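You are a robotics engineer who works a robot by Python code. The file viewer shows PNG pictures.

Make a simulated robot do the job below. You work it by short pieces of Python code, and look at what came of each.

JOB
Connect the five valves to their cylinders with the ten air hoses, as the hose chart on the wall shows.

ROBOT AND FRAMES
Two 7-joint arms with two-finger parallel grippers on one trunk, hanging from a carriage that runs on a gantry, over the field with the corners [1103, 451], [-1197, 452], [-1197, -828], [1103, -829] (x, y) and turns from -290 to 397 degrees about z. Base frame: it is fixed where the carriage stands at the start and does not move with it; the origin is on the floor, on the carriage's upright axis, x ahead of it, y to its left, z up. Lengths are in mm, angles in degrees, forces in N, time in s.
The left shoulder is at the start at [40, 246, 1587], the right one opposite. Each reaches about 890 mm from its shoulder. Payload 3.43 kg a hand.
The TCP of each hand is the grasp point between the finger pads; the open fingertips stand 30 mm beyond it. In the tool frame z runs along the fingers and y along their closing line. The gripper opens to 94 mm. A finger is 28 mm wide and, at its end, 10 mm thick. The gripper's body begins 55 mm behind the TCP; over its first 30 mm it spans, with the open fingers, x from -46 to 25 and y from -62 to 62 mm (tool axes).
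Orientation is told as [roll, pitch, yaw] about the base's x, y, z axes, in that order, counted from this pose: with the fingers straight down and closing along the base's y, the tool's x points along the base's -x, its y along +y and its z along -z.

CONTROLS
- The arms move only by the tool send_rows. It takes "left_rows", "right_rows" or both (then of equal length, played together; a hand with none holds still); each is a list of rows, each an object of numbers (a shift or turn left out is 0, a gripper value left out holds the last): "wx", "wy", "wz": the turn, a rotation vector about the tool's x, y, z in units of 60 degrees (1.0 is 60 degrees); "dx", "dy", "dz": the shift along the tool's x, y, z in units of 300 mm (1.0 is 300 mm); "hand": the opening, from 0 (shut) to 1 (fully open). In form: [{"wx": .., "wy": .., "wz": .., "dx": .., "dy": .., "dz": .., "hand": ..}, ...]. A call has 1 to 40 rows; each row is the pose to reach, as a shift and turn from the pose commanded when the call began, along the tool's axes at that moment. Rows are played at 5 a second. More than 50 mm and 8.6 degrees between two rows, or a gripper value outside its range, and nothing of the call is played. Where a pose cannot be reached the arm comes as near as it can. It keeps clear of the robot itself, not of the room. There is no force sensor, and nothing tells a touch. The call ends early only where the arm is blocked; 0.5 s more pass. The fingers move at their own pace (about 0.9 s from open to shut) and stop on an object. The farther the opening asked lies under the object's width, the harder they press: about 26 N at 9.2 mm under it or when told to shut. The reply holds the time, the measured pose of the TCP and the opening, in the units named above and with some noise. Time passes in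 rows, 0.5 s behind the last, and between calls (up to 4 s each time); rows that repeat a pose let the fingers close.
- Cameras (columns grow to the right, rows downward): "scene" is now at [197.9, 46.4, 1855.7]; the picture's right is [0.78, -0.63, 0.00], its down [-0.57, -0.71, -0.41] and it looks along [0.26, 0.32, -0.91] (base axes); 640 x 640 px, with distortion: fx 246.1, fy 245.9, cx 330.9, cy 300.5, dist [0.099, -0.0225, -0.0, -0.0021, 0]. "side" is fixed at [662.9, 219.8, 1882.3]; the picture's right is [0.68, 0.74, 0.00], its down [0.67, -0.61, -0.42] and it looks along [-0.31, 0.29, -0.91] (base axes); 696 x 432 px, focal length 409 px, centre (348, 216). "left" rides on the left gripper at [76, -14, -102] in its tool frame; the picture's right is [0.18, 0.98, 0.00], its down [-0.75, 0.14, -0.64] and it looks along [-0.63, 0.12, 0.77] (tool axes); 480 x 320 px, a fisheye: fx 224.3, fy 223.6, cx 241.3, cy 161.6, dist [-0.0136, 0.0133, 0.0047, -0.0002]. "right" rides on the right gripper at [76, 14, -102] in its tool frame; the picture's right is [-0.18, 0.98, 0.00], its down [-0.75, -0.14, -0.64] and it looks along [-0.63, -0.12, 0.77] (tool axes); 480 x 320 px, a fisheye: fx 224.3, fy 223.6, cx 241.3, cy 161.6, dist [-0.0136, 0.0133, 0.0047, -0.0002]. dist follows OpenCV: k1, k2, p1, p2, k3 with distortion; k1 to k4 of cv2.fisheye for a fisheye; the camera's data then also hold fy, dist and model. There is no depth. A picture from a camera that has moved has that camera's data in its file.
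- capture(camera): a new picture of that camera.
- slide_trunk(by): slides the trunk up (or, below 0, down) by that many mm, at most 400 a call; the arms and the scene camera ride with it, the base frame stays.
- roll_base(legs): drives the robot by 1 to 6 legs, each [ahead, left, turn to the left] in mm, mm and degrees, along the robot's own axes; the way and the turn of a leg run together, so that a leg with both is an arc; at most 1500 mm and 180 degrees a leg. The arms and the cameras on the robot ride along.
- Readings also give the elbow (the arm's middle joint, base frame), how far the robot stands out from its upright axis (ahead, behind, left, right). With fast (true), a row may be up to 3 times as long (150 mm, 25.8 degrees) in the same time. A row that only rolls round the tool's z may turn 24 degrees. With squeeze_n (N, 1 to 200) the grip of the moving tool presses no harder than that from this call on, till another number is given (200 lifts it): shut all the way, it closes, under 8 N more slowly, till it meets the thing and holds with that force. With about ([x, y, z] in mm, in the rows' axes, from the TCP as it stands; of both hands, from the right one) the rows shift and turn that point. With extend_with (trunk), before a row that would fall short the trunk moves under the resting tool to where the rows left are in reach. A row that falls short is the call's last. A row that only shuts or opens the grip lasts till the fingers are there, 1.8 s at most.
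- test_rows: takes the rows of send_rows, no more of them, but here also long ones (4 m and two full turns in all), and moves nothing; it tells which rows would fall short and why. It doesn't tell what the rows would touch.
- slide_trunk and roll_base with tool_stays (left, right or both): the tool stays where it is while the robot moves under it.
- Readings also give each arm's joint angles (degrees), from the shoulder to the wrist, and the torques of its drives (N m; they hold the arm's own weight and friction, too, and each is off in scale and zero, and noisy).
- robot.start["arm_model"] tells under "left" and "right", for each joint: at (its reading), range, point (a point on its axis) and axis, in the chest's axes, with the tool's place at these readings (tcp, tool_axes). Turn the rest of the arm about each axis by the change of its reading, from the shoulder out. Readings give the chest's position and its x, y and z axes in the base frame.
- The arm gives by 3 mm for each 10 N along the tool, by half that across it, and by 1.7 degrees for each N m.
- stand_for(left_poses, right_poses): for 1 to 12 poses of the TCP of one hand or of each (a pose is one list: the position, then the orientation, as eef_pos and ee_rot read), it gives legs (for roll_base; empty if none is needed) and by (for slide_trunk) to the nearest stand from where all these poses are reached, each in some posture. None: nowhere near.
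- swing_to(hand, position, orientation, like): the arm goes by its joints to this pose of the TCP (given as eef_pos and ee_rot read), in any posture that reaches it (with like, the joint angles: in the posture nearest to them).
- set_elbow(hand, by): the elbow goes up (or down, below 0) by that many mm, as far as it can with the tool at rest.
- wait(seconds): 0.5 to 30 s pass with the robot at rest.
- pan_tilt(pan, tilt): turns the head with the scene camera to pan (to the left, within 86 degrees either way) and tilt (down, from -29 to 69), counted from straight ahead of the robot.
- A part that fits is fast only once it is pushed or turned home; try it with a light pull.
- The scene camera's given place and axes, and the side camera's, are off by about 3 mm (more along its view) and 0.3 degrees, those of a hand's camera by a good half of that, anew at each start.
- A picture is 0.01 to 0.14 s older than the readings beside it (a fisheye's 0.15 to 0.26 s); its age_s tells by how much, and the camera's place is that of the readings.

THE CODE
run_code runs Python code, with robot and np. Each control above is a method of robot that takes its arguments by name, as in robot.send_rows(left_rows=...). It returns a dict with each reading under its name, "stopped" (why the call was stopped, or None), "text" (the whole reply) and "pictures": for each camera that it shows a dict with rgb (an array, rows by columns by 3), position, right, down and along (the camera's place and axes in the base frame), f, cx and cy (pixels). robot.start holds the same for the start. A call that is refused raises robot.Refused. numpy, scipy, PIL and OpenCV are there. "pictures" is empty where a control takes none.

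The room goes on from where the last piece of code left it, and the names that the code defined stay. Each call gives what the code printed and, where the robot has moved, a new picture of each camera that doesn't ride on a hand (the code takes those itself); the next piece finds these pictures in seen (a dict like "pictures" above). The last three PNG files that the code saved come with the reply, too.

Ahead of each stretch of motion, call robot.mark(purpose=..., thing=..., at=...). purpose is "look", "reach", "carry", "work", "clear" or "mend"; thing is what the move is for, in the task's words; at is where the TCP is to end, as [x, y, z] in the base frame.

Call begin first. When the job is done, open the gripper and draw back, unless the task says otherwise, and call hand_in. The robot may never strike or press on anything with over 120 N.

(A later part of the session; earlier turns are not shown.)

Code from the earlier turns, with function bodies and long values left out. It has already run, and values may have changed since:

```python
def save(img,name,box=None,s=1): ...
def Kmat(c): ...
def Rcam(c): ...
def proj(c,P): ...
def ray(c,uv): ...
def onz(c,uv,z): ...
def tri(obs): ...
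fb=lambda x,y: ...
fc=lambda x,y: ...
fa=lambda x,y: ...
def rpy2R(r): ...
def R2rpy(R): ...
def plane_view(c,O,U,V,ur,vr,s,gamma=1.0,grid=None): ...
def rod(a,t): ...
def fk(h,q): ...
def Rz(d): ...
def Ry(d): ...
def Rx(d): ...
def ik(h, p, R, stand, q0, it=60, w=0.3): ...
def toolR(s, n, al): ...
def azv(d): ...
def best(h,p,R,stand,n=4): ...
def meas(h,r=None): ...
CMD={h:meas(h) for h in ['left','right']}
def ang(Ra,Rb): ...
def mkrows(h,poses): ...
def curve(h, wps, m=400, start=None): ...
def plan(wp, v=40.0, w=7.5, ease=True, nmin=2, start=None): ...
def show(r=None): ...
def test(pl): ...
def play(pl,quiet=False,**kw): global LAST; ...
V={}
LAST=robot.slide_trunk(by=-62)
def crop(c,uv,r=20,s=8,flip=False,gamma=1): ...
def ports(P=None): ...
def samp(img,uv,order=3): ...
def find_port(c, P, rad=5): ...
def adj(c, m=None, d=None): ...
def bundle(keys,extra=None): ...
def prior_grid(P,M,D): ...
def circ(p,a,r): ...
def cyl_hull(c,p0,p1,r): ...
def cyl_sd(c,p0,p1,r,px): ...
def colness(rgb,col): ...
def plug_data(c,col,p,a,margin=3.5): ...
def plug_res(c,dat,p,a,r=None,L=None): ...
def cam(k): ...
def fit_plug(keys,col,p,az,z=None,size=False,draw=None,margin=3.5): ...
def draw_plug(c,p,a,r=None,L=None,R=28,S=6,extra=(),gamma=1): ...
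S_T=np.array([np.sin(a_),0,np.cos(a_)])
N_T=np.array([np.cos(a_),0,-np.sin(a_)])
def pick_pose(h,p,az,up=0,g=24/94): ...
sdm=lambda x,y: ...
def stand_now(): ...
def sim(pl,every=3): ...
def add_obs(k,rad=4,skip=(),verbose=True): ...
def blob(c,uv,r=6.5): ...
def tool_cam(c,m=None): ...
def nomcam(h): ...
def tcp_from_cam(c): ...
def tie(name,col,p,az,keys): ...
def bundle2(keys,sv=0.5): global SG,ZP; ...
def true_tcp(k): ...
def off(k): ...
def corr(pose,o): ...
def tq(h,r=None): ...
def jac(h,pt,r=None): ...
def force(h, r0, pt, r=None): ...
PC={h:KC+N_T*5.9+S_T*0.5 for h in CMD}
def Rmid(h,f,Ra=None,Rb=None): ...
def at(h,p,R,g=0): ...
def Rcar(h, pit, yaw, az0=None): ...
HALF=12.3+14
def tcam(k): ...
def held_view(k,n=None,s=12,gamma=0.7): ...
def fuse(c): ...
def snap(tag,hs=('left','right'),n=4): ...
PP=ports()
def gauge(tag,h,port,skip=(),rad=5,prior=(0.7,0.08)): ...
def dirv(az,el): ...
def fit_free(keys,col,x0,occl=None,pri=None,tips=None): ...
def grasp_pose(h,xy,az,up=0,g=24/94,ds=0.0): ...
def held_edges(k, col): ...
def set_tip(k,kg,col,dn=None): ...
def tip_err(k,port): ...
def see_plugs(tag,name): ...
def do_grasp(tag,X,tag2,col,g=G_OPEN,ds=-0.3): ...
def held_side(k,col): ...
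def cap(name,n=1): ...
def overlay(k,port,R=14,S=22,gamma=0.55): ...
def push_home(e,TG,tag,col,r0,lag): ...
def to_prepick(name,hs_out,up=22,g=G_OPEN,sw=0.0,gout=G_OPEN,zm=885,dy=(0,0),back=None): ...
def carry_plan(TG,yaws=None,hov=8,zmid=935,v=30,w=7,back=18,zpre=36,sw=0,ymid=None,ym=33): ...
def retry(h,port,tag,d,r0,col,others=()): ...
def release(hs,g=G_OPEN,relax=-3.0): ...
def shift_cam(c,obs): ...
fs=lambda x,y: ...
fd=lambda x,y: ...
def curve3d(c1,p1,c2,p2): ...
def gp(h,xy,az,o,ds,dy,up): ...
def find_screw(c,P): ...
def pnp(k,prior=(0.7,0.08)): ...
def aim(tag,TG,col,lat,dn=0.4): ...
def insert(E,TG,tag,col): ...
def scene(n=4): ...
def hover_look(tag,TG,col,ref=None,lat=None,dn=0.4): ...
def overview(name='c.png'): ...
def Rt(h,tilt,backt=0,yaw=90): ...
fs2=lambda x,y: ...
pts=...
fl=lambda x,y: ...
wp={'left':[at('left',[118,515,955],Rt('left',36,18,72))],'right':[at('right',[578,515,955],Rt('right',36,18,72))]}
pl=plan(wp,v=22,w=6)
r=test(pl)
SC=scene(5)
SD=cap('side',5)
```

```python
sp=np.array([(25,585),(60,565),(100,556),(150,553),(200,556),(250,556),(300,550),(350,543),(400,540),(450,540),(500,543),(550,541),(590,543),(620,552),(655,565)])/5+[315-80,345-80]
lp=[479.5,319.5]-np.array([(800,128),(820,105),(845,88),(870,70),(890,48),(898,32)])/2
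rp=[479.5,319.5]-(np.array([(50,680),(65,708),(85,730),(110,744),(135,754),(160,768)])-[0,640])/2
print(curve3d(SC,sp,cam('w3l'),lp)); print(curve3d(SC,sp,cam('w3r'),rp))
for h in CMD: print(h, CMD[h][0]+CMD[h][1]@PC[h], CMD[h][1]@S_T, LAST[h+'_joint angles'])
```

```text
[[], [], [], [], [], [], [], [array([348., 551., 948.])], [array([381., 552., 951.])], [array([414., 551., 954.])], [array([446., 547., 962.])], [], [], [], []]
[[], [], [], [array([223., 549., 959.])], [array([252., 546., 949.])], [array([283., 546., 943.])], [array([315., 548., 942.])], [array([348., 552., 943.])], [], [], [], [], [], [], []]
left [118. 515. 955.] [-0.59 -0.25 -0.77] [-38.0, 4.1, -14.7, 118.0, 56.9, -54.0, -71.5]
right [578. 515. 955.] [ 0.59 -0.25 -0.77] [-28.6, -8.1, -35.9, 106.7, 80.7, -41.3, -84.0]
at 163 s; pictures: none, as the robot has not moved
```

```python
NS=24
def rod_grad(X,l,Lg,tw0,frames,GJ=0.7,ks=0.02):
    # X: (...,NS+3,3) with ghost nodes; returns energy and gradient
    e=np.diff(X,axis=-2); n=np.linalg.norm(e,axis=-1,keepdims=True); t=e/n
    c=(t[...,:-1,:]*t[...,1:,:]).sum(-1,keepdims=True).clip(-1,1); phi=np.arccos(c)
    wv=np.ones((c.shape[-2],1))/l; wv[0]*=2; wv[-1]*=2
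    E=(0.5*wv*phi**2).sum((-1,-2)); f=-wv*np.where(phi>1e-5,phi/np.sin(np.maximum(phi,1e-5)),1)
    ge=np.zeros_like(e)
    ge[...,:-1,:]+=f*(t[...,1:,:]-c*t[...,:-1,:])/n[...,:-1,:]; ge[...,1:,:]+=f*(t[...,:-1,:]-c*t[...,1:,:])/n[...,1:,:]
    E=E+0.5*ks*((n-l)**2).sum((-1,-2)); ge+=ks*(n-l)*t
    # twist
    u=np.broadcast_to(frames[0],t[...,0,:].shape).copy(); cr=np.cross(t[...,:-1,:],t[...,1:,:])
    for i in range(c.shape[-2]):
        b=cr[...,i,:]; ci=c[...,i,:]; u=u*ci+np.cross(b,u)+b*(b*u).sum(-1,keepdims=True)/(1+ci)
    th=np.arctan2((np.cross(u,frames[1])*t[...,-1,:]).sum(-1),(u*frames[1]).sum(-1)); th=tw0+(th-tw0+np.pi)%(2*np.pi)-np.pi
    kt=GJ/(l*NS); E=E+0.5*kt*th**2; kb=2*cr/(1+c); m=(kt*th)[...,None,None]
    ge[...,:-1,:]+=m*kb/(2*n[...,:-1,:]); ge[...,1:,:]+=m*kb/(2*n[...,1:,:])
    g=np.zeros_like(X); g[...,:-1,:]-=ge; g[...,1:,:]+=ge
    w=l/Lg**3; E=E+w*(X[...,2]-900).sum(-1); g[...,2]+=w
    return E,g,th
def rod_solve(X,ends,L,Lg,tw=0.,it=60,obst=None,floor=783):
    # ends: {hand:(centre,R)}
    l=L/NS; X=X.copy(); fr=[]
    for h,(i0,i1) in (('left',(0,1)),('right',(-1,-2))):
        c,R=ends[h]; s=R@S_T; X[i1]=c-12*s; X[i0]=X[i1]+s*l; fr.append(R@N_T)
    def fg(Xs):
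        E,g,th=rod_grad(Xs,l,Lg,tw,fr)
        pen=np.minimum(Xs[...,2]-floor,0); E=E+0.5*1e-4*(pen**2).sum(-1); g[...,2]+=1e-4*pen
        pen=np.maximum(Xs[...,1]-800,0); E=E+0.5*1e-4*(pen**2).sum(-1); g[...,1]+=1e-4*pen
        return E,g[...,2:-2,:].reshape(Xs.shape[:-2]+(-1,)),th
    nd=(len(X)-4)*3; D=np.zeros((nd,len(X),3)); D[:,2:-2]=np.eye(nd).reshape(nd,-1,3)*1e-4
    for k in range(it):
        E,g,th=fg(X); H=(fg(X+D)[1]-fg(X-D)[1])/2e-4; H=(H+H.T)/2; ev,U=np.linalg.eigh(H)
        d=-U@((U.T@g)/(np.abs(ev)+2e-8)); mx=np.abs(d).max()
        if mx>4: d*=4/mx
        X[2:-2]+=d.reshape(-1,3)
        if mx<0.05: break
    return X,float(th),ev[0]
def ends_of(P): return {h:(P[h][0]+P[h][1]@PC[h],P[h][1]) for h in P}
en=ends_of(CMD)
t=np.linspace(0,1,NS+3)[:,None]; X0=en['left'][0]*(1-t)+en['right'][0]*t; X0[:,2]-=20*np.sin(np.pi*t[:,0]); X0[:,1]+=30*np.sin(np.pi*t[:,0])
import time
for L in (470,475,480,485):
  for Lg in (50,60,70,80,90):
    t0=time.time(); X,th,ev=rod_solve(X0,en,L,Lg,it=200); print(L,Lg,X[[4,7,10,13]].round().tolist(),round(th,2),'%.1e'%ev,round(time.time()-t0,1))
```

```text
470 50 [[180.0, 524.0, 953.0], [233.0, 524.0, 927.0], [289.0, 524.0, 909.0], [348.0, 524.0, 903.0]] -0.0 2.4e-06 0.3
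470 60 [[180.0, 526.0, 961.0], [234.0, 527.0, 936.0], [290.0, 527.0, 917.0], [348.0, 527.0, 911.0]] -0.0 1.4e-06 0.1
470 70 [[180.0, 528.0, 968.0], [234.0, 530.0, 944.0], [290.0, 530.0, 925.0], [348.0, 530.0, 919.0]] -0.0 8.9e-07 0.1
470 80 [[179.0, 529.0, 974.0], [234.0, 533.0, 954.0], [290.0, 534.0, 935.0], [348.0, 535.0, 927.0]] -0.0 5.8e-07 0.1
470 90 [[178.0, 531.0, 980.0], [234.0, 537.0, 963.0], [290.0, 540.0, 945.0], [348.0, 540.0, 938.0]] -0.0 3.9e-07 0.1
475 50 [[180.0, 524.0, 952.0], [233.0, 525.0, 923.0], [289.0, 525.0, 903.0], [348.0, 525.0, 896.0]] 0.0 2.3e-06 0.2
475 60 [[181.0, 526.0, 960.0], [233.0, 527.0, 932.0], [289.0, 528.0, 911.0], [348.0, 528.0, 904.0]] -0.0 1.3e-06 0.2
475 70 [[180.0, 528.0, 967.0], [234.0, 531.0, 941.0], [289.0, 531.0, 919.0], [348.0, 531.0, 911.0]] 0.0 8.0e-07 0.1
475 80 [[180.0, 530.0, 973.0], [234.0, 534.0, 950.0], [289.0, 536.0, 928.0], [348.0, 536.0, 920.0]] -0.0 5.1e-07 0.1
475 90 [[178.0, 532.0, 979.0], [234.0, 539.0, 960.0], [289.0, 543.0, 939.0], [348.0, 543.0, 930.0]] -0.0 3.4e-07 0.2
480 50 [[180.0, 525.0, 950.0], [232.0, 525.0, 919.0], [288.0, 525.0, 898.0], [348.0, 525.0, 890.0]] 0.0 2.1e-06 0.2
480 60 [[181.0, 527.0, 958.0], [233.0, 528.0, 928.0], [289.0, 528.0, 906.0], [348.0, 528.0, 898.0]] 0.0 1.2e-06 0.2
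480 70 [[181.0, 529.0, 966.0], [234.0, 531.0, 937.0], [289.0, 532.0, 914.0], [348.0, 532.0, 905.0]] 0.0 7.4e-07 0.2
480 80 [[180.0, 531.0, 972.0], [234.0, 536.0, 946.0], [289.0, 537.0, 922.0], [348.0, 538.0, 913.0]] -0.0 4.7e-07 0.2
480 90 [[179.0, 533.0, 978.0], [234.0, 541.0, 956.0], [289.0, 545.0, 932.0], [348.0, 546.0, 923.0]] -0.0 3.1e-07 0.2
485 50 [[180.0, 525.0, 949.0], [232.0, 525.0, 916.0], [288.0, 525.0, 893.0], [348.0, 525.0, 885.0]] -0.0 2.0e-06 0.2
485 60 [[181.0, 527.0, 957.0], [232.0, 528.0, 925.0], [288.0, 529.0, 900.0], [348.0, 529.0, 892.0]] -0.0 1.1e-06 0.2
485 70 [[181.0, 529.0, 964.0], [233.0, 532.0, 934.0], [288.0, 533.0, 908.0], [348.0, 533.0, 899.0]] -0.0 6.9e-07 0.2
485 80 [[181.0, 531.0, 971.0], [234.0, 537.0, 943.0], [288.0, 538.0, 917.0], [348.0, 539.0, 906.0]] 0.0 4.3e-07 0.2
485 90 [[179.0, 534.0, 977.0], [234.0, 543.0, 953.0], [289.0, 547.0, 927.0], [348.0, 548.0, 916.0]] -0.0 2.8e-07 0.2
at 163 s; pictures: none, as the robot has not moved
```

```python
for L in (470,475,480):
  for Lg in (95,100,105,110):
    X,th,ev=rod_solve(X0,en,L,Lg,it=200); print(L,Lg,X[[4,7,10,13]].round().tolist(),round(th,2),'%.1e'%ev)
def rod_path(pl,X,L,Lg,every=1,verbose=True):
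    out=[]; tw=0.
    for i in range(len(pl['left'])):
        en=ends_of({h:pl[h][i] for h in pl}); X,tw,ev=rod_solve(X,en,L,Lg,tw,it=150); out.append(X)
        if verbose and (i%every==0 or i==len(pl['left'])-1): print(i,'L',en['left'][0].round(),'R',en['right'][0].round(),'q1',X[7].round(),'mid',X[13].round(),'q3',X[19].round(),'tw %.2f'%tw)
    return out
XN=rod_solve(X0,en,474,102,it=200)[0]
TG={'left':'v2B','right':'c1A'}
def wp_sym(items):
    wp={'left':[],'right':[]}
    for (xl,xr,yl,yr,z,tilt,bt,yaw) in items:
        wp['left'].append(at('left',[xl,yl,z],Rt('left',tilt,bt,yaw))); wp['right'].append(at('right',[xr,yr,z],Rt('right',tilt,bt,yaw)))
    return wp
wp=wp_sym([(150,530,510,510,955,15,22,72),(200,460,530,520,950,3,18,80),(246,416,600,570,930,0,8,87)])
pl=plan(wp,v=20,w=5); out=rod_path(pl,XN,474,102)
sim(pl)
```

```text
470 95 [[177.0, 532.0, 982.0], [234.0, 540.0, 969.0], [290.0, 543.0, 952.0], [348.0, 544.0, 945.0]] -0.0 3.3e-07
470 100 [[176.0, 533.0, 985.0], [233.0, 542.0, 975.0], [290.0, 546.0, 959.0], [348.0, 548.0, 953.0]] -0.0 2.9e-07
470 105 [[175.0, 533.0, 987.0], [233.0, 544.0, 981.0], [290.0, 549.0, 968.0], [348.0, 551.0, 963.0]] 0.0 2.6e-07
470 110 [[174.0, 533.0, 990.0], [232.0, 544.0, 987.0], [290.0, 550.0, 978.0], [348.0, 552.0, 973.0]] 0.0 2.4e-07
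475 95 [[178.0, 533.0, 981.0], [234.0, 542.0, 965.0], [289.0, 547.0, 945.0], [348.0, 548.0, 937.0]] 0.0 2.8e-07
475 100 [[177.0, 534.0, 984.0], [233.0, 545.0, 971.0], [289.0, 551.0, 953.0], [348.0, 553.0, 945.0]] -0.0 2.4e-07
475 105 [[175.0, 535.0, 987.0], [232.0, 548.0, 978.0], [289.0, 556.0, 963.0], [348.0, 558.0, 956.0]] -0.0 2.1e-07
475 110 [[174.0, 535.0, 990.0], [232.0, 550.0, 986.0], [289.0, 558.0, 974.0], [348.0, 561.0, 968.0]] 0.0 1.9e-07
480 95 [[178.0, 534.0, 981.0], [234.0, 545.0, 962.0], [289.0, 550.0, 939.0], [348.0, 551.0, 929.0]] -0.0 2.5e-07
480 100 [[177.0, 535.0, 984.0], [233.0, 548.0, 968.0], [289.0, 555.0, 947.0], [348.0, 558.0, 938.0]] -0.0 2.1e-07
480 105 [[176.0, 536.0, 986.0], [232.0, 552.0, 975.0], [289.0, 561.0, 957.0], [348.0, 564.0, 949.0]] -0.0 1.9e-07
480 110 [[174.0, 537.0, 989.0], [231.0, 554.0, 983.0], [289.0, 565.0, 969.0], [348.0, 569.0, 963.0]] -0.0 1.7e-07
0 L [119. 514. 955.] R [577. 514. 955.] q1 [233. 547. 975.] mid [348. 556. 951.] q3 [463. 547. 975.] tw -0.00
1 L [122. 513. 955.] R [572. 513. 955.] q1 [232. 552. 978.] mid [347. 564. 954.] q3 [461. 552. 978.] tw 0.00
2 L [127. 511. 955.] R [564. 511. 955.] q1 [232. 560. 982.] mid [346. 576. 958.] q3 [459. 560. 982.] tw 0.00
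3 L [133. 510. 955.] R [555. 510. 955.] q1 [231. 569. 986.] mid [344. 590. 962.] q3 [457. 569. 986.] tw 0.00
4 L [142. 510. 955.] R [542. 510. 955.] q1 [231. 579. 990.] mid [342. 607. 966.] q3 [453. 579. 990.] tw 0.00
5 L [154. 510. 955.] R [524. 510. 955.] q1 [231. 590. 994.] mid [339. 625. 970.] q3 [447. 589. 994.] tw -0.00
6 L [167. 514. 954.] R [505. 512. 954.] q1 [231. 601. 997.] mid [337. 643. 973.] q3 [441. 600. 997.] tw -0.00
7 L [180. 519. 953.] R [486. 514. 953.] q1 [233. 612. 998.] mid [335. 659. 974.] q3 [435. 608. 998.] tw -0.01
8 L [193. 526. 951.] R [468. 518. 951.] q1 [235. 623. 998.] mid [334. 673. 975.] q3 [430. 616. 998.] tw -0.02
9 L [208. 537. 948.] R [451. 524. 948.] q1 [239. 636. 998.] mid [336. 689. 974.] q3 [426. 625. 997.] tw -0.04
10 L [220. 551. 944.] R [438. 534. 944.] q1 [244. 650. 997.] mid [338. 705. 974.] q3 [424. 635. 996.] tw -0.06
11 L [230. 567. 940.] R [428. 545. 940.] q1 [249. 665. 996.] mid [342. 720. 974.] q3 [422. 645. 995.] tw -0.09
12 L [239. 583. 935.] R [421. 557. 935.] q1 [254. 679. 994.] mid [347. 735. 974.] q3 [422. 656. 993.] tw -0.13
13 L [244. 596. 931.] R [417. 567. 931.] q1 [258. 690. 993.] mid [351. 746. 974.] q3 [423. 663. 992.] tw -0.16
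14 L [246. 600. 930.] R [416. 570. 930.] q1 [260. 694. 993.] mid [353. 749. 974.] q3 [423. 666. 992.] tw -0.17
left 0 tcp [123. 499. 979.] q [-38.   6. -15. 119.  56. -56. -69.] e 0.0 m 25 elbow [ 147.  128. 1242.] w5 [ 233.  388. 1164.] w6 [ 184.  447. 1151.]
left 3 tcp [133. 497. 980.] q [-40.   1.  -3. 122.  30. -68. -51.] e 0.0 m 22 elbow [ 168.  116. 1248.] w5 [ 193.  390. 1176.] w6 [ 160.  460. 1165.]
left 6 tcp [164. 499. 979.] q [-41. -14.  10. 123.   1. -67. -35.] e 0.0 m 9 elbow [ 250.  117. 1257.] w5 [ 184.  382. 1177.] w6 [ 163.  457. 1164.]
left 9 tcp [205. 520. 971.] q [-41.  -8.   3. 120.  -4. -62. -11.] e 0.0 m 15 elbow [ 216.  115. 1251.] w5 [ 193.  386. 1166.] w6 [ 193.  463. 1152.]
left 12 tcp [237. 564. 956.] q [-35.   3. -11. 113.  10. -53.  -2.] e 0.0 m 26 elbow [ 162.  144. 1231.] w5 [ 224.  408. 1144.] w6 [ 228.  484. 1128.]
left 14 tcp [245. 580. 950.] q [-31.   7. -16. 110.  15. -51.   2.] e 0.0 m 30 elbow [ 142.  162. 1223.] w5 [ 233.  417. 1135.] w6 [ 239.  494. 1119.]
right 0 tcp [573. 500. 979.] q [-30. -10. -33. 108.  78. -41. -85.] e 0.0 m 6 elbow [ 590.  157. 1228.] w5 [ 455.  404. 1183.] w6 [ 511.  448. 1151.]
right 3 tcp [555. 497. 980.] q [-30. -11. -30. 111.  76. -54. -84.] e 0.0 m 8 elbow [ 584.  160. 1228.] w5 [ 469.  418. 1195.] w6 [ 528.  461. 1165.]
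right 6 tcp [508. 498. 979.] q [-31.  -6. -36. 112.  65. -60. -57.] e 0.0 m 17 elbow [ 613.  152. 1225.] w5 [ 467.  394. 1191.] w6 [ 508.  455. 1164.]
right 9 tcp [454. 507. 971.] q [-28.  -3. -43. 107.  55. -56. -29.] e 0.0 m 20 elbow [ 627.  163. 1217.] w5 [ 446.  379. 1176.] w6 [ 467.  450. 1152.]
right 12 tcp [423. 538. 956.] q [-21.  -2. -49.  98.  53. -50. -12.] e 0.0 m 21 elbow [ 635.  199. 1203.] w5 [ 425.  384. 1150.] w6 [ 432.  459. 1128.]
right 14 tcp [417. 550. 950.] q [-17.  -0. -53.  95.  53. -49.  -7.] e 0.0 m 23 elbow [ 642.  219. 1197.] w5 [ 420.  388. 1139.] w6 [ 423.  464. 1119.]
at 163 s; pictures: none, as the robot has not moved
```

```python
sb=np.array([(322,400),(345,360),(380,315),(430,278),(480,255),(530,249),(580,258),(640,280),(690,315),(715,360)])/5+[315-80,345-80]
db=(np.array([(1100,300),(1130,278),(1180,258),(1240,246),(1290,255),(1340,276),(1390,310),(1430,365),(1460,425),(1475,480),(1472,540),(1455,590)])-[800,0])/4+[300,115]
print(curve3d(SC,sb,SD,db))
s1=np.array([(180,330),(195,275),(235,225),(280,195),(340,180),(400,192),(440,220),(480,265),(510,330)])/5+[315-80,345-80]
d1=(np.array([(1035,175),(1070,130),(1120,108),(1200,103),(1270,120),(1320,160),(1345,220),(1345,300),(1330,360),(1290,430)])-[800,0])/4+[300,115]
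print(curve3d(SC,s1,SD,d1))
def port_ends(a,b,yaw=87): return {'left':(PP[a]+[0,0,13.3],Rcar('left',90,yaw)),'right':(PP[b]+[0,0,13.3],Rcar('right',90,yaw))}
def arch0(en,lean=30):
    t=np.linspace(0,1,NS+3)[:,None]; X=en['left'][0]*(1-t)+en['right'][0]*t; s=np.sin(np.pi*t[:,0])**0.7*170
    X[:,2]+=s*np.cos(np.radians(lean)); X[:,1]+=s*np.sin(np.radians(lean)); return X
for a,b in (('v4A','c5B'),('v1B','c2B'),('v2B','c1A')):
    e_=port_ends(a,b); X,th,ev=rod_solve(arch0(e_),e_,474,102,it=300); print(a,b,X[1:-1:2].round().tolist(),th,ev)
```

```text
[[array([324., 651., 916.])], [array([342., 673., 944.])], [array([368., 699., 964.])], [array([403., 723., 969.])], [array([438., 743., 956.])], [array([474., 749., 948.]), array([474., 748., 952.]), array([474., 746., 957.])], [array([511., 746., 932.]), array([511., 745., 937.]), array([510., 744., 941.]), array([510., 742., 946.])], [array([565., 752., 851.]), array([564., 749., 860.]), array([563., 748., 865.]), array([563., 747., 869.]), array([562., 745., 874.]), array([561., 744., 878.]), array([561., 743., 882.]), array([560., 742., 887.]), array([559., 741., 891.]), array([559., 739., 895.]), array([558., 738., 900.]), array([558., 737., 904.]), array([557., 736., 908.]), array([556., 734., 912.]), array([556., 733., 916.]), array([555., 732., 920.]), array([555., 731., 924.]), array([554., 730., 928.]), array([553., 729., 932.]), array([553., 728., 936.]), array([552., 726., 940.]), array([552., 725., 944.])], [array([588., 703., 930.]), array([587., 702., 934.]), array([586., 701., 938.]), array([585., 699., 942.]), array([585., 698., 946.]), array([584., 697., 950.]), array([583., 696., 954.]), array([582., 695., 958.]), array([582., 695., 961.]), array([581., 694., 965.]), array([581., 693., 968.]), array([580.,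 692., 972.]), array([579., 691., 976.]), array([579., 690., 979.]), array([578., 689., 983.]), array([577., 688., 986.]), array([576., 686., 993.])], [array([611., 679., 889.]), array([610., 678., 893.]), array([609., 677., 896.]), array([609., 676., 899.])]]
[[array([231., 693., 959.])], [array([236., 736., 947.])], [array([261., 775., 940.])], [array([292., 798., 940.])], [array([336., 809., 938.])], [array([378., 811., 905.]), array([379., 809., 910.]), array([379., 807., 914.]), array([379., 806., 919.]), array([379., 804., 923.]), array([380., 802., 928.])], [array([408., 798., 874.]), array([408., 796., 880.]), array([408., 794., 886.]), array([408., 792., 892.]), array([409., 790., 898.]), array([409., 788., 903.]), array([409., 786., 909.]), array([409., 784., 915.]), array([409., 782., 920.]), array([409., 780., 926.]), array([409., 778., 931.]), array([409., 776., 937.]), array([410., 775., 942.]), array([410., 773., 947.]), array([410., 771., 953.]), array([410., 769., 958.]), array([410., 767., 963.]), array([410., 766., 968.]), array([410., 764., 973.]), array([410., 762., 978.]), array([410., 760., 983.])], [array([438., 749., 910.]), array([438., 748., 914.]), array([438., 747., 918.]), array([438., 746., 922.]), array([438., 745., 926.]), array([438., 743., 930.]), array([438., 742., 934.]), array([438., 741., 938.]), array([438., 739., 943.]), array([438., 738., 948.]), array([438., 736., 953.]), array([438., 735., 958.]), array([438., 733., 963.]), array([438., 732., 968.]), array([438., 730., 973.]), array([437., 729., 978.]), array([437., 728., 982.]), array([437., 726., 987.]), array([437., 724., 992.]), array([437., 723., 996.]), array([ 437.,  722., 1001.]), array([ 437.,  721., 1005.]), array([ 437.,  719., 1010.]), array([ 437.,  718., 1014.]),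 array([ 437.,  716., 1019.]), array([ 436.,  690., 1104.]), array([ 436.,  690., 1107.]), array([ 436.,  689., 1110.]), array([ 436.,  688., 1112.])], [array([459., 703., 896.]), array([459., 702., 901.])]]
v4A c5B [[314.0, 627.0, 868.0], [318.0, 637.0, 905.0], [332.0, 661.0, 933.0], [353.0, 691.0, 948.0], [381.0, 718.0, 954.0], [415.0, 738.0, 956.0], [452.0, 749.0, 956.0], [492.0, 749.0, 956.0], [530.0, 738.0, 955.0], [563.0, 719.0, 949.0], [591.0, 696.0, 933.0], [610.0, 675.0, 905.0], [616.0, 667.0, 868.0]] 0.2361879748709499 5.224459018346664e-08
v1B c2B [[212.0, 667.0, 868.0], [214.0, 678.0, 905.0], [224.0, 706.0, 931.0], [241.0, 739.0, 944.0], [267.0, 769.0, 948.0], [300.0, 789.0, 948.0], [339.0, 797.0, 948.0], [378.0, 789.0, 948.0], [411.0, 769.0, 948.0], [436.0, 739.0, 944.0], [454.0, 706.0, 931.0], [463.0, 678.0, 905.0], [466.0, 667.0, 868.0]] -0.0004551772282277433 6.427648503640892e-08
v2B c1A [[246.0, 667.0, 868.0], [246.0, 680.0, 905.0], [251.0, 711.0, 928.0], [264.0, 747.0, 938.0], [288.0, 778.0, 938.0], [322.0, 797.0, 936.0], [361.0, 798.0, 934.0], [396.0, 780.0, 934.0], [419.0, 748.0, 936.0], [428.0, 709.0, 936.0], [426.0, 671.0, 927.0], [420.0, 640.0, 904.0], [416.0, 627.0, 868.0]] -0.35183334125315824 1.3592055339925592e-07
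at 163 s; pictures: none, as the robot has not moved
```

```python
BLUE=np.array([(314,627,868),(316,636,895),(324,651,916),(342,673,944),(368,699,964),(403,723,969),(438,743,962),(474,748,955),(511,744,950),(555,730,945),(585,700,935),(610,678,897),(616,667,868)],float)
def dens(X,n=8):
    t=np.linspace(0,len(X)-1,(len(X)-1)*n+1); return np.stack([np.interp(t,np.arange(len(X)),X[:,i]) for i in range(3)],1)
def over(X,B):
    # height of X above B where they cross in plan view
    a=dens(X[1:-1]); b=dens(B); d=np.linalg.norm(a[:,None,:2]-b[None,:,:2],axis=2); j=d.argmin(1); m=d.min(1); out=[]
    for i in range(1,len(a)-1):
        if m[i]<3 and m[i]<=m[i-1] and m[i]<m[i+1]: out.append((a[i].round().tolist(),round(a[i,2]-b[j[i],2])))
    return out
wp=wp_sym([(150,530,512,512,975,15,20,72),(205,458,545,530,985,3,14,80),(244,418,632,592,950,0,4,86)])
for h in TG: wp[h].append(at(h,PP[TG[h]]+[0,0,HALF+8],Rcar(h,90,87)))
pl=plan(wp,v=20,w=5); out=rod_path(pl,XN,474,102,verbose=False)
for i,X in enumerate(out): print(i,X[1].round(),X[-2].round(),'mid',X[13].round(),over(X,BLUE))
sim(pl); r=test(pl)
```

```text
0 [126. 518. 965.] [570. 518. 965.] mid [348. 557. 953.] []
1 [128. 517. 969.] [565. 517. 969.] mid [347. 565. 959.] []
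2 [133. 516. 974.] [558. 516. 974.] mid [345. 579. 967.] []
3 [139. 516. 979.] [548. 516. 979.] mid [343. 595. 977.] []
4 [148. 516. 984.] [535. 516. 984.] mid [341. 611. 987.] []
5 [160. 517. 988.] [518. 517. 988.] mid [339. 630. 998.] [([314.0, 628.0, 999.0], 128)]
6 [173. 523. 992.] [499. 520. 992.] mid [ 337.  650. 1006.] [([322.0, 649.0, 1006.0], 93)]
7 [187. 532. 994.] [481. 524. 994.] mid [ 337.  668. 1013.] [([337.0, 668.0, 1013.0], 76)]
8 [201. 543. 996.] [463. 530. 996.] mid [ 338.  686. 1018.] [([352.0, 684.0, 1019.0], 68)]
9 [213. 558. 996.] [449. 539. 996.] mid [ 341.  703. 1022.] [([365.0, 697.0, 1024.0], 62)]
10 [223. 574. 992.] [439. 550. 992.] mid [ 345.  719. 1023.] [([379.0, 707.0, 1025.0], 59)]
11 [231. 591. 986.] [431. 561. 986.] mid [ 349.  734. 1021.] [([391.0, 714.0, 1025.0], 58)]
12 [237. 607. 979.] [425. 573. 979.] mid [ 354.  748. 1018.] [([400.0, 722.0, 1023.0], 54)]
13 [242. 623. 970.] [420. 585. 970.] mid [ 358.  762. 1014.] [([409.0, 725.0, 1019.0], 51)]
14 [244. 637. 957.] [418. 597. 957.] mid [ 360.  773. 1008.] [([414.0, 729.0, 1013.0], 47)]
15 [245. 648. 942.] [417. 606. 942.] mid [362. 782. 997.] [([418.0, 731.0, 1002.0], 36)]
16 [245. 656. 925.] [416. 614. 925.] mid [362. 788. 984.] [([420.0, 733.0, 988.0], 23)]
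17 [246. 662. 907.] [416. 621. 907.] mid [362. 794. 969.] [([422.0, 734.0, 973.0], 7)]
18 [246. 666. 893.] [416. 626. 893.] mid [361. 798. 957.] [([423.0, 733.0, 961.0], -5)]
19 [246. 667. 889.] [416. 627. 889.] mid [361. 798. 955.] [([422.0, 736.0, 957.0], -7)]
left 0 tcp [123. 500. 980.] q [-38.   6. -15. 119.  56. -56. -69.] e 0.0 m 25 elbow [ 147.  127. 1242.] w5 [ 233.  388. 1165.] w6 [ 184.  447. 1152.]
left 3 tcp [134. 498. 993.] q [-42.   0.  -3. 125.  28. -69. -51.] e 0.0 m 19 elbow [ 172.  111. 1252.] w5 [ 192.  387. 1186.] w6 [ 159.  458. 1177.]
left 6 tcp [ 168.  504. 1004.] q [-43. -15.  10. 127.  -3. -67. -31.] e 0.0 m 8 elbow [ 254.  109. 1264.] w5 [ 182.  376. 1196.] w6 [ 166.  452. 1187.]
left 9 tcp [ 210.  537. 1006.] q [-42.  -4.  -0. 125.  -2. -62.  -9.] e 0.0 m 19 elbow [ 198.  111. 1253.] w5 [ 196.  389. 1190.] w6 [ 198.  466. 1182.]
left 12 tcp [235. 585. 986.] q [-34.   5. -12. 117.  10. -55.  -1.] e 0.0 m 27 elbow [ 150.  150. 1228.] w5 [ 220.  419. 1164.] w6 [ 225.  496. 1154.]
left 15 tcp [244. 625. 948.] q [-26.   9. -17. 106.  13. -46.   5.] e 0.0 m 32 elbow [ 133.  193. 1211.] w5 [ 227.  447. 1123.] w6 [ 237.  523. 1107.]
left 18 tcp [245. 643. 898.] q [-20.  10. -20.  93.  13. -37.  11.] e 0.0 m 33 elbow [ 125.  225. 1201.] w5 [ 226.  462. 1079.] w6 [ 239.  535. 1054.]
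left 19 tcp [245. 644. 894.] q [-19.  11. -21.  92.  13. -37.  12.] e 0.0 m 34 elbow [ 121.  230. 1201.] w5 [ 225.  463. 1075.] w6 [ 239.  535. 1049.]
right 0 tcp [573. 500. 980.] q [-30. -10. -33. 108.  78. -41. -85.] e 0.0 m 6 elbow [ 589.  157. 1228.] w5 [ 455.  404. 1184.] w6 [ 512.  447. 1152.]
right 3 tcp [553. 498. 993.] q [-31. -12. -31. 114.  77. -53. -86.] e 0.0 m 7 elbow [ 579.  155. 1232.] w5 [ 469.  417. 1209.] w6 [ 527.  458. 1177.]
right 6 tcp [ 504.  501. 1004.] q [-32.  -7. -38. 116.  68. -57. -61.] e 0.0 m 16 elbow [ 606.  146. 1229.] w5 [ 462.  391. 1215.] w6 [ 506.  449. 1187.]
right 9 tcp [ 453.  518. 1006.] q [-28.  -4. -45. 112.  62. -54. -36.] e 0.0 m 19 elbow [ 623.  162. 1219.] w5 [ 438.  378. 1205.] w6 [ 465.  447. 1182.]
right 12 tcp [427. 551. 986.] q [-21.  -1. -50. 103.  56. -49. -19.] e 0.0 m 22 elbow [ 635.  198. 1204.] w5 [ 425.  387. 1173.] w6 [ 437.  462. 1154.]
right 15 tcp [418. 584. 948.] q [-14.   0. -52.  92.  49. -44.  -3.] e 0.0 m 23 elbow [ 645.  235. 1193.] w5 [ 427.  405. 1126.] w6 [ 425.  481. 1107.]
right 18 tcp [417. 603. 898.] q [ -9.   1. -53.  79.  41. -38.  10.] e 0.0 m 24 elbow [ 648.  267. 1188.] w5 [ 436.  421. 1077.] w6 [ 423.  494. 1054.]
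right 19 tcp [417. 604. 894.] q [ -8.   1. -54.  78.  41. -38.  12.] e 0.0 m 24 elbow [ 650.  272. 1188.] w5 [ 437.  422. 1072.] w6 [ 423.  495. 1049.]
20 rows: every row is in reach
at 163 s; pictures: scene, side
```

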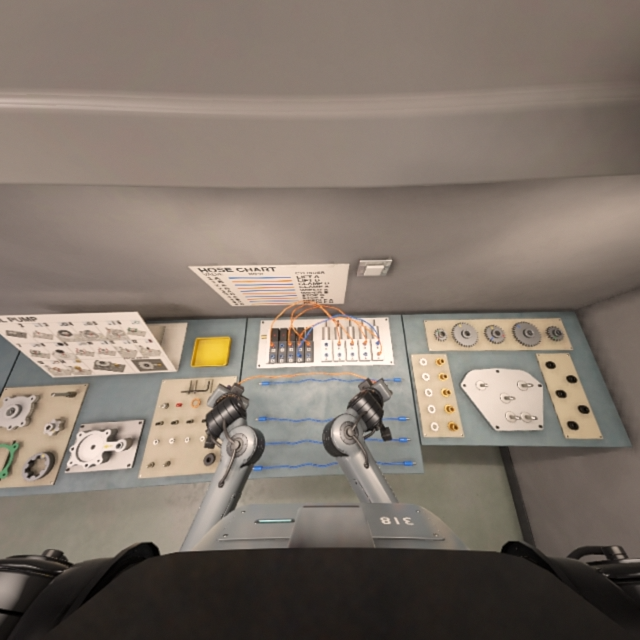

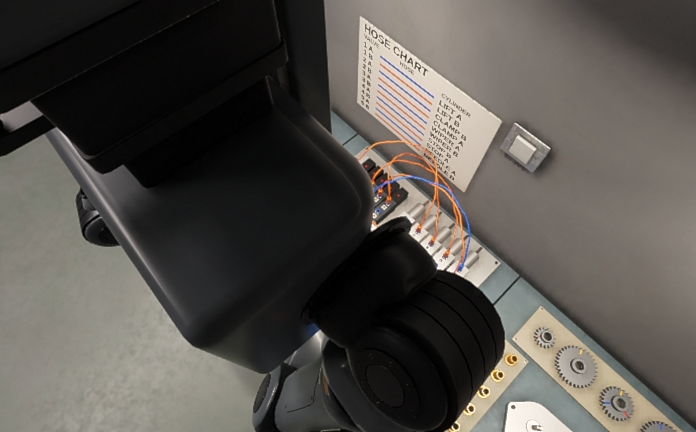

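```python
robot.mark(purpose='mend',thing='orange hose for valve 2B to CLAMP A',at=pl['right'][-1][0].round().tolist())
play(pl)
E=hover_look('h6n',TG,'o','g7',lat={'left':0.2,'right':-0.8})
overview()
```

```text
left pos [245.3 644.8 893.4] meas-cmd [ 0.66  0.51 -0.45] rot [-0.11 -0.24 -0.07] w 10.4 q [-23.  -8.  -2.  92.   6. -35. -10.]
right pos [417.1 602.5 893.4] meas-cmd [-0.08 -1.76 -0.45] rot [0.  0.  0.2] w 10.7 q [-16.  -8. -39.  79.  37. -30.  -3.]
t 168.7 chest [423.1, 265.7, 1525.4] stopped None
h6nl front 15.03 back -14.13 len 29.16 dn 0.40
  marks 7 rms 0.13 dv [ 0.04 -0.06 -0.38 -0.    0.01  0.  ] sd [0.18 0.19 0.18] tip-port [ 0.76 -0.37  8.44]
h6nr front 15.71 back -13.90 len 29.62 dn 0.40
  marks 8 rms 0.23 dv [ 0.53  0.22  0.07  0.03 -0.15 -0.06] sd [0.25 0.18 0.21] tip-port [ 1.36 -0.87  7.66]
left axis [ 0.22 -0.12] w 10.4
right axis [0.23 0.01] w 10.7
at 169 s; pictures: scene, side, a.png, b.png, c.png
```

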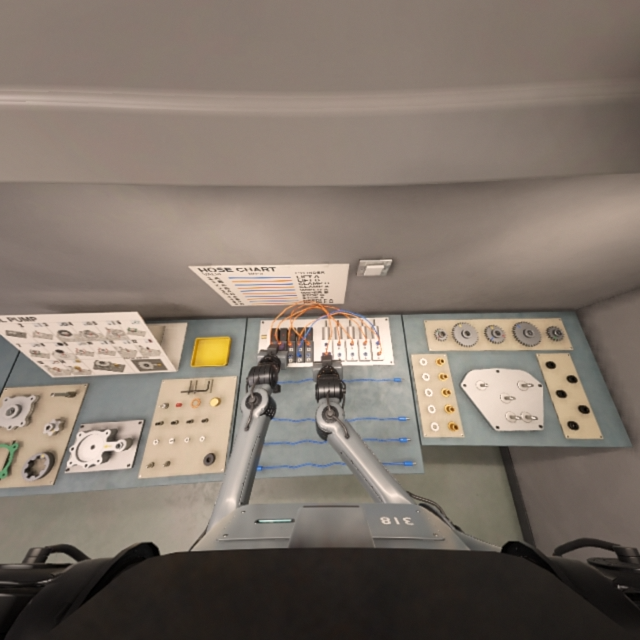

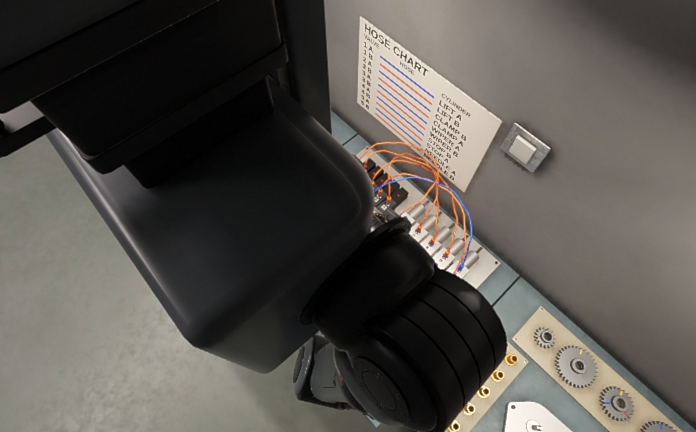

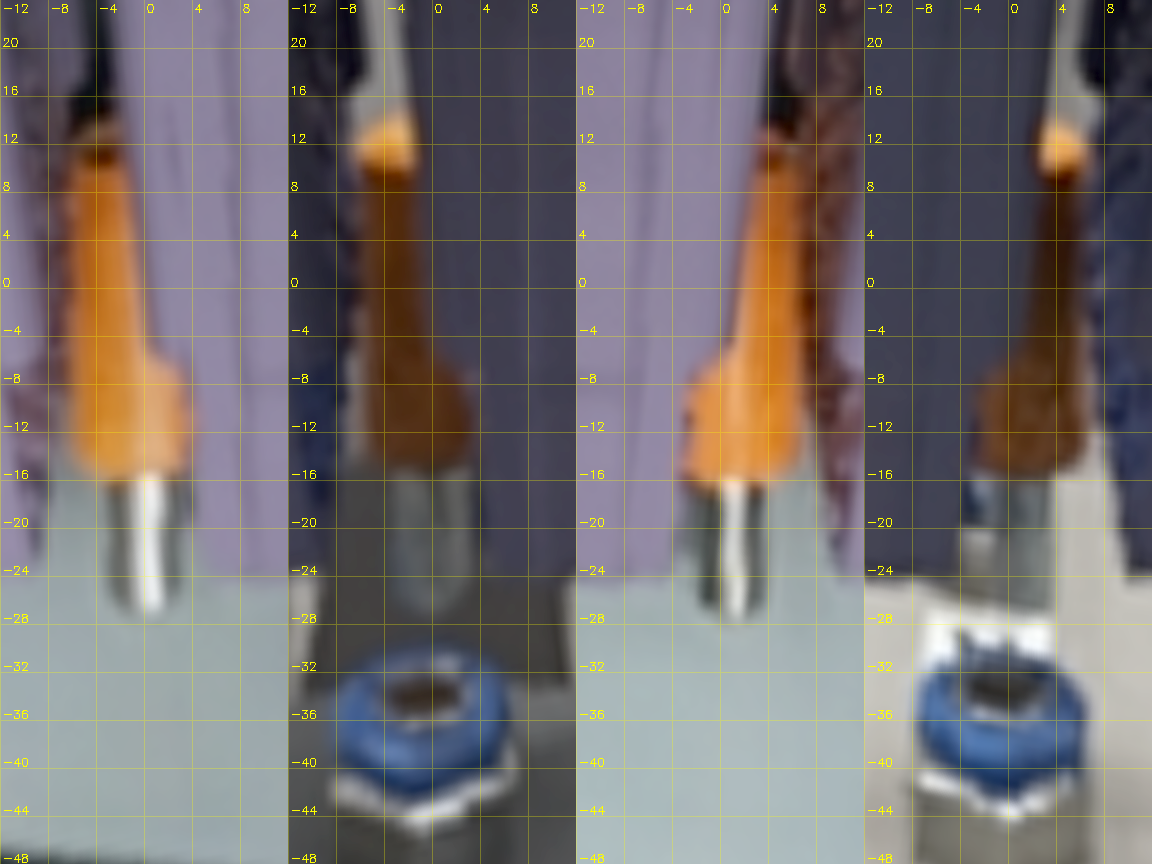

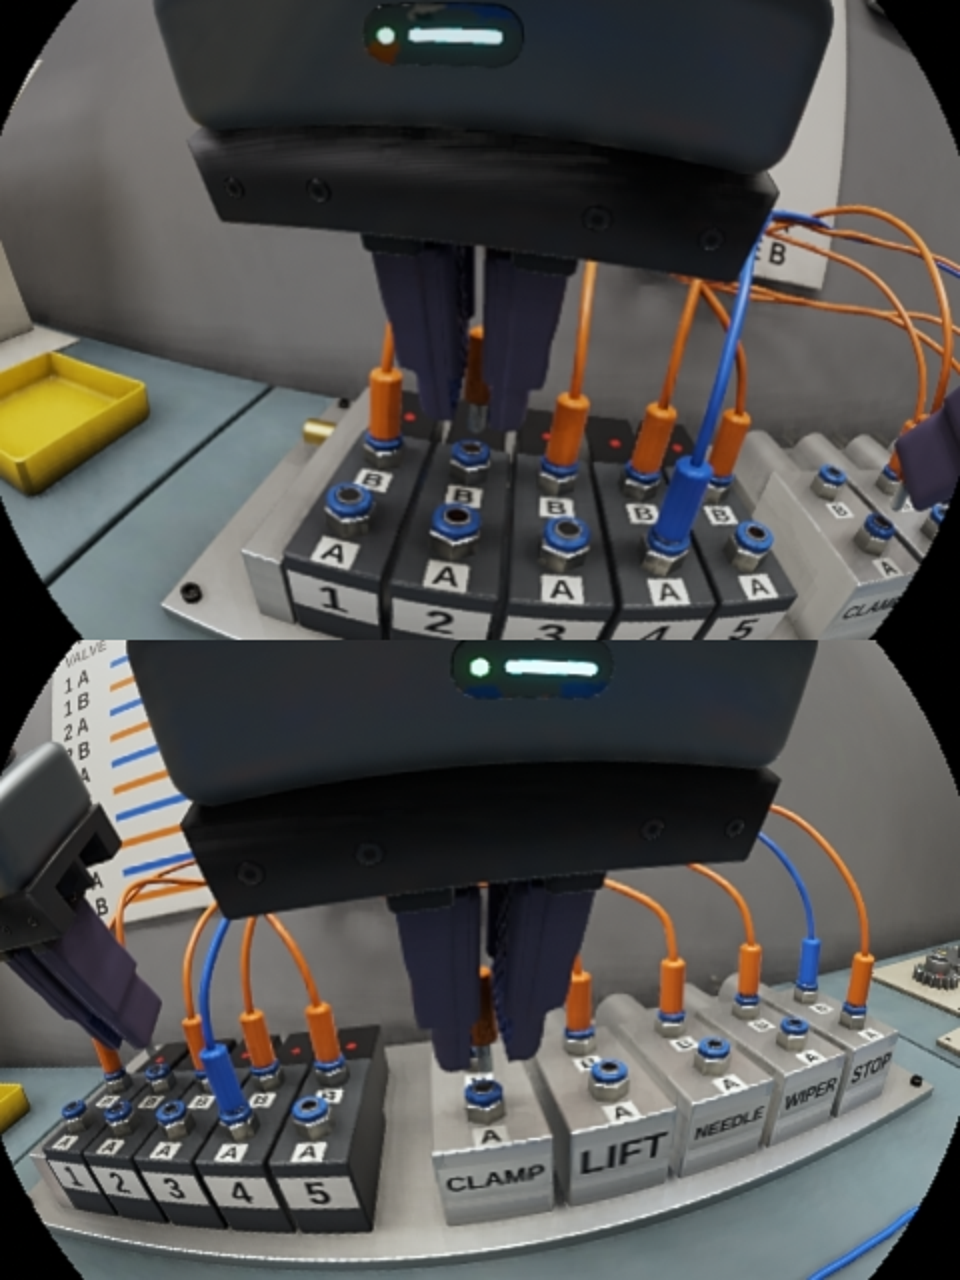

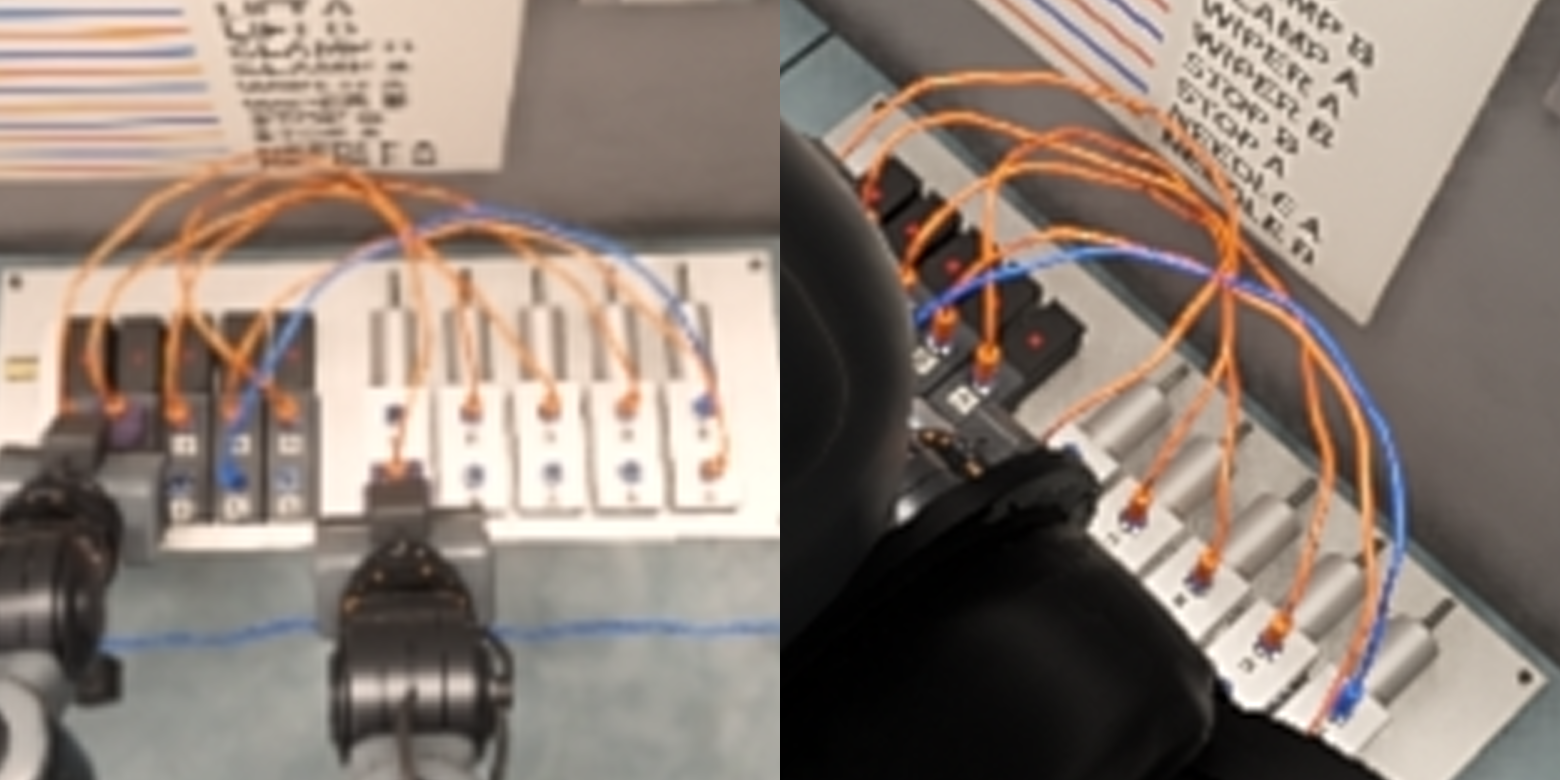

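```python
robot.mark(purpose='work',thing='orange hose into valve 2B and CLAMP A',at=(CMD['right'][0]+[0,0,-21]).round().tolist())
ok,e=insert(E,TG,'i6','o')
```

```text
Traceback (most recent call last):
  File "code83", line 2, in <module>
    ok,e=insert(E,TG,'i6','o')
         ~~~~~~^^^^^^^^^^^^^^^
  File "code67", line 5, in insert
    hs=list(E); r0=LAST; e0={h:held_edges(tag+h[0],col) for h in hs}; sk=USED+list(TG.values())
                               ~~~~~~~~~~^^^^^^^^^^^^^^
  File "code35", line 4, in held_edges
    h=V[k]['hand']; sg=1 if h=='right' else -1; c=tcam(k); ss=np.arange(-24,30,0.1)
      ~^^^
KeyError: 'i6l'
at 169 s; pictures: none, as the robot has not moved
```

```python
ok,e=insert(E,TG,'h6n','o')
```

```text
h6nal 5 ports; tip-port [ 0.39  0.85 -0.73]
   F [ 0.01 -3.87 12.6 ] edges [ 15.08 -14.04]
h6nar 6 ports; tip-port [-0.28  0.27 -3.54]
   F [ 1.49 -2.25  5.76] edges [ 16.1 -13.9]
left pos [244.1 644.4 884.5] meas-cmd [ 0.22 -0.27  4.59] rot [ 0.29 -0.18 -0.02] w 10.4 q [-22.  -7.  -2.  90.   5. -32.  -9.]
right pos [417.1 603.7 880.1] meas-cmd [ 1.28 -1.43 -0.6 ] rot [ 0.21 -0.23  0.03] w 10.7 q [-15.  -9. -38.  75.  36. -28.  -2.]
t 170.9 chest [423.0, 265.6, 1525.6] stopped None
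not in
at 171 s; pictures: scene, side, a.png
```

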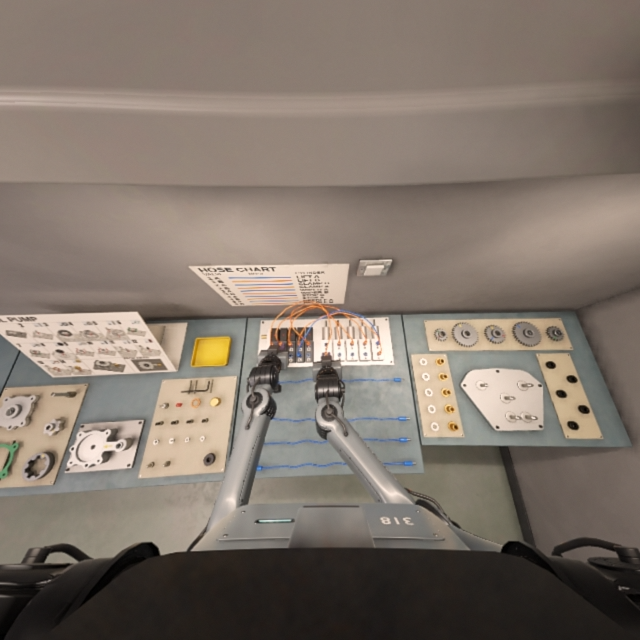

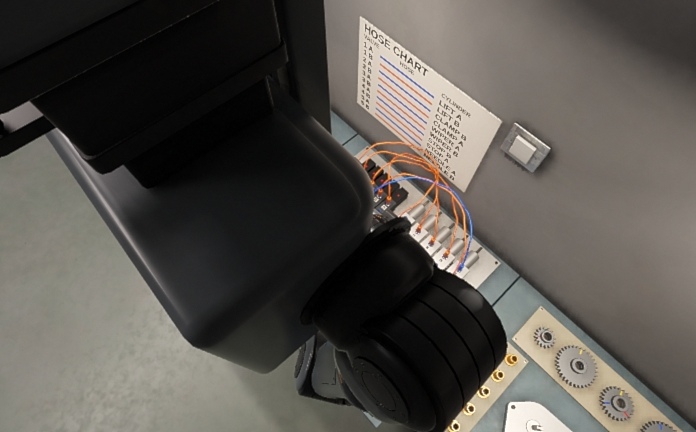

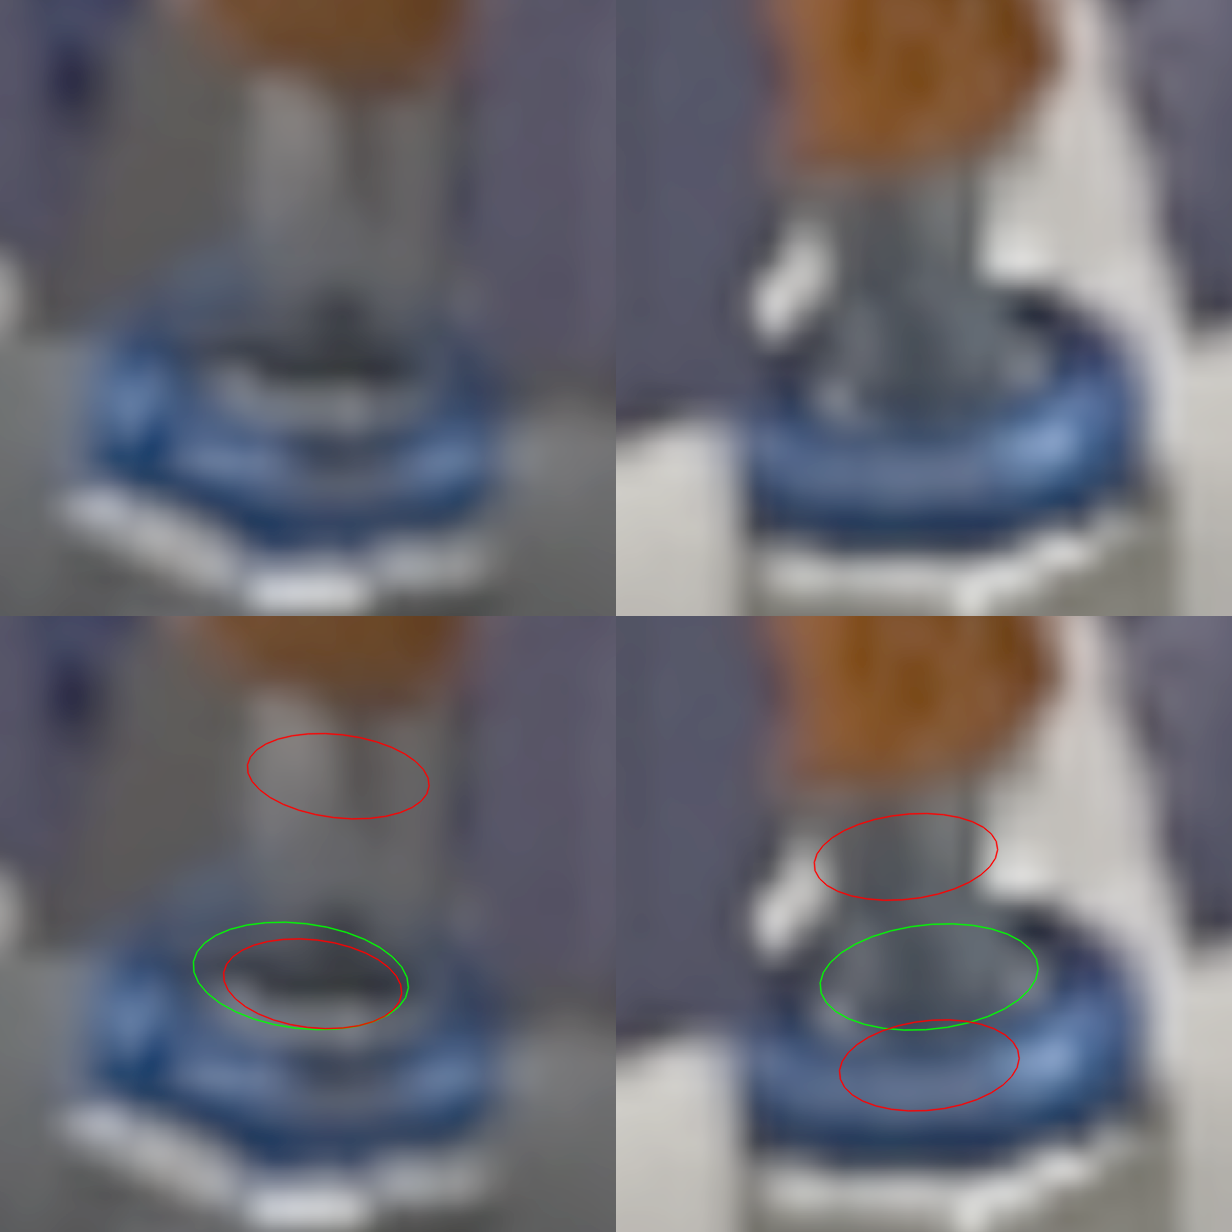

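```python
robot.mark(purpose='mend',thing='orange hose into valve 2B',at=(CMD['left'][0]+[0,-1,-1]).round().tolist())
r0=V['h6nl']['read']
e['left']=retry('left','v2B','h6r',(-0.5,-1.2),r0,'o',['v2B','c1A'])
```

```text
h6rl 5 ports; tip-port [ 0.2  -0.34 -4.09]
F [ 1.82 -2.36  4.1 ] [ 15.23 -14.22]
at 172 s; pictures: scene, side, c.png
```

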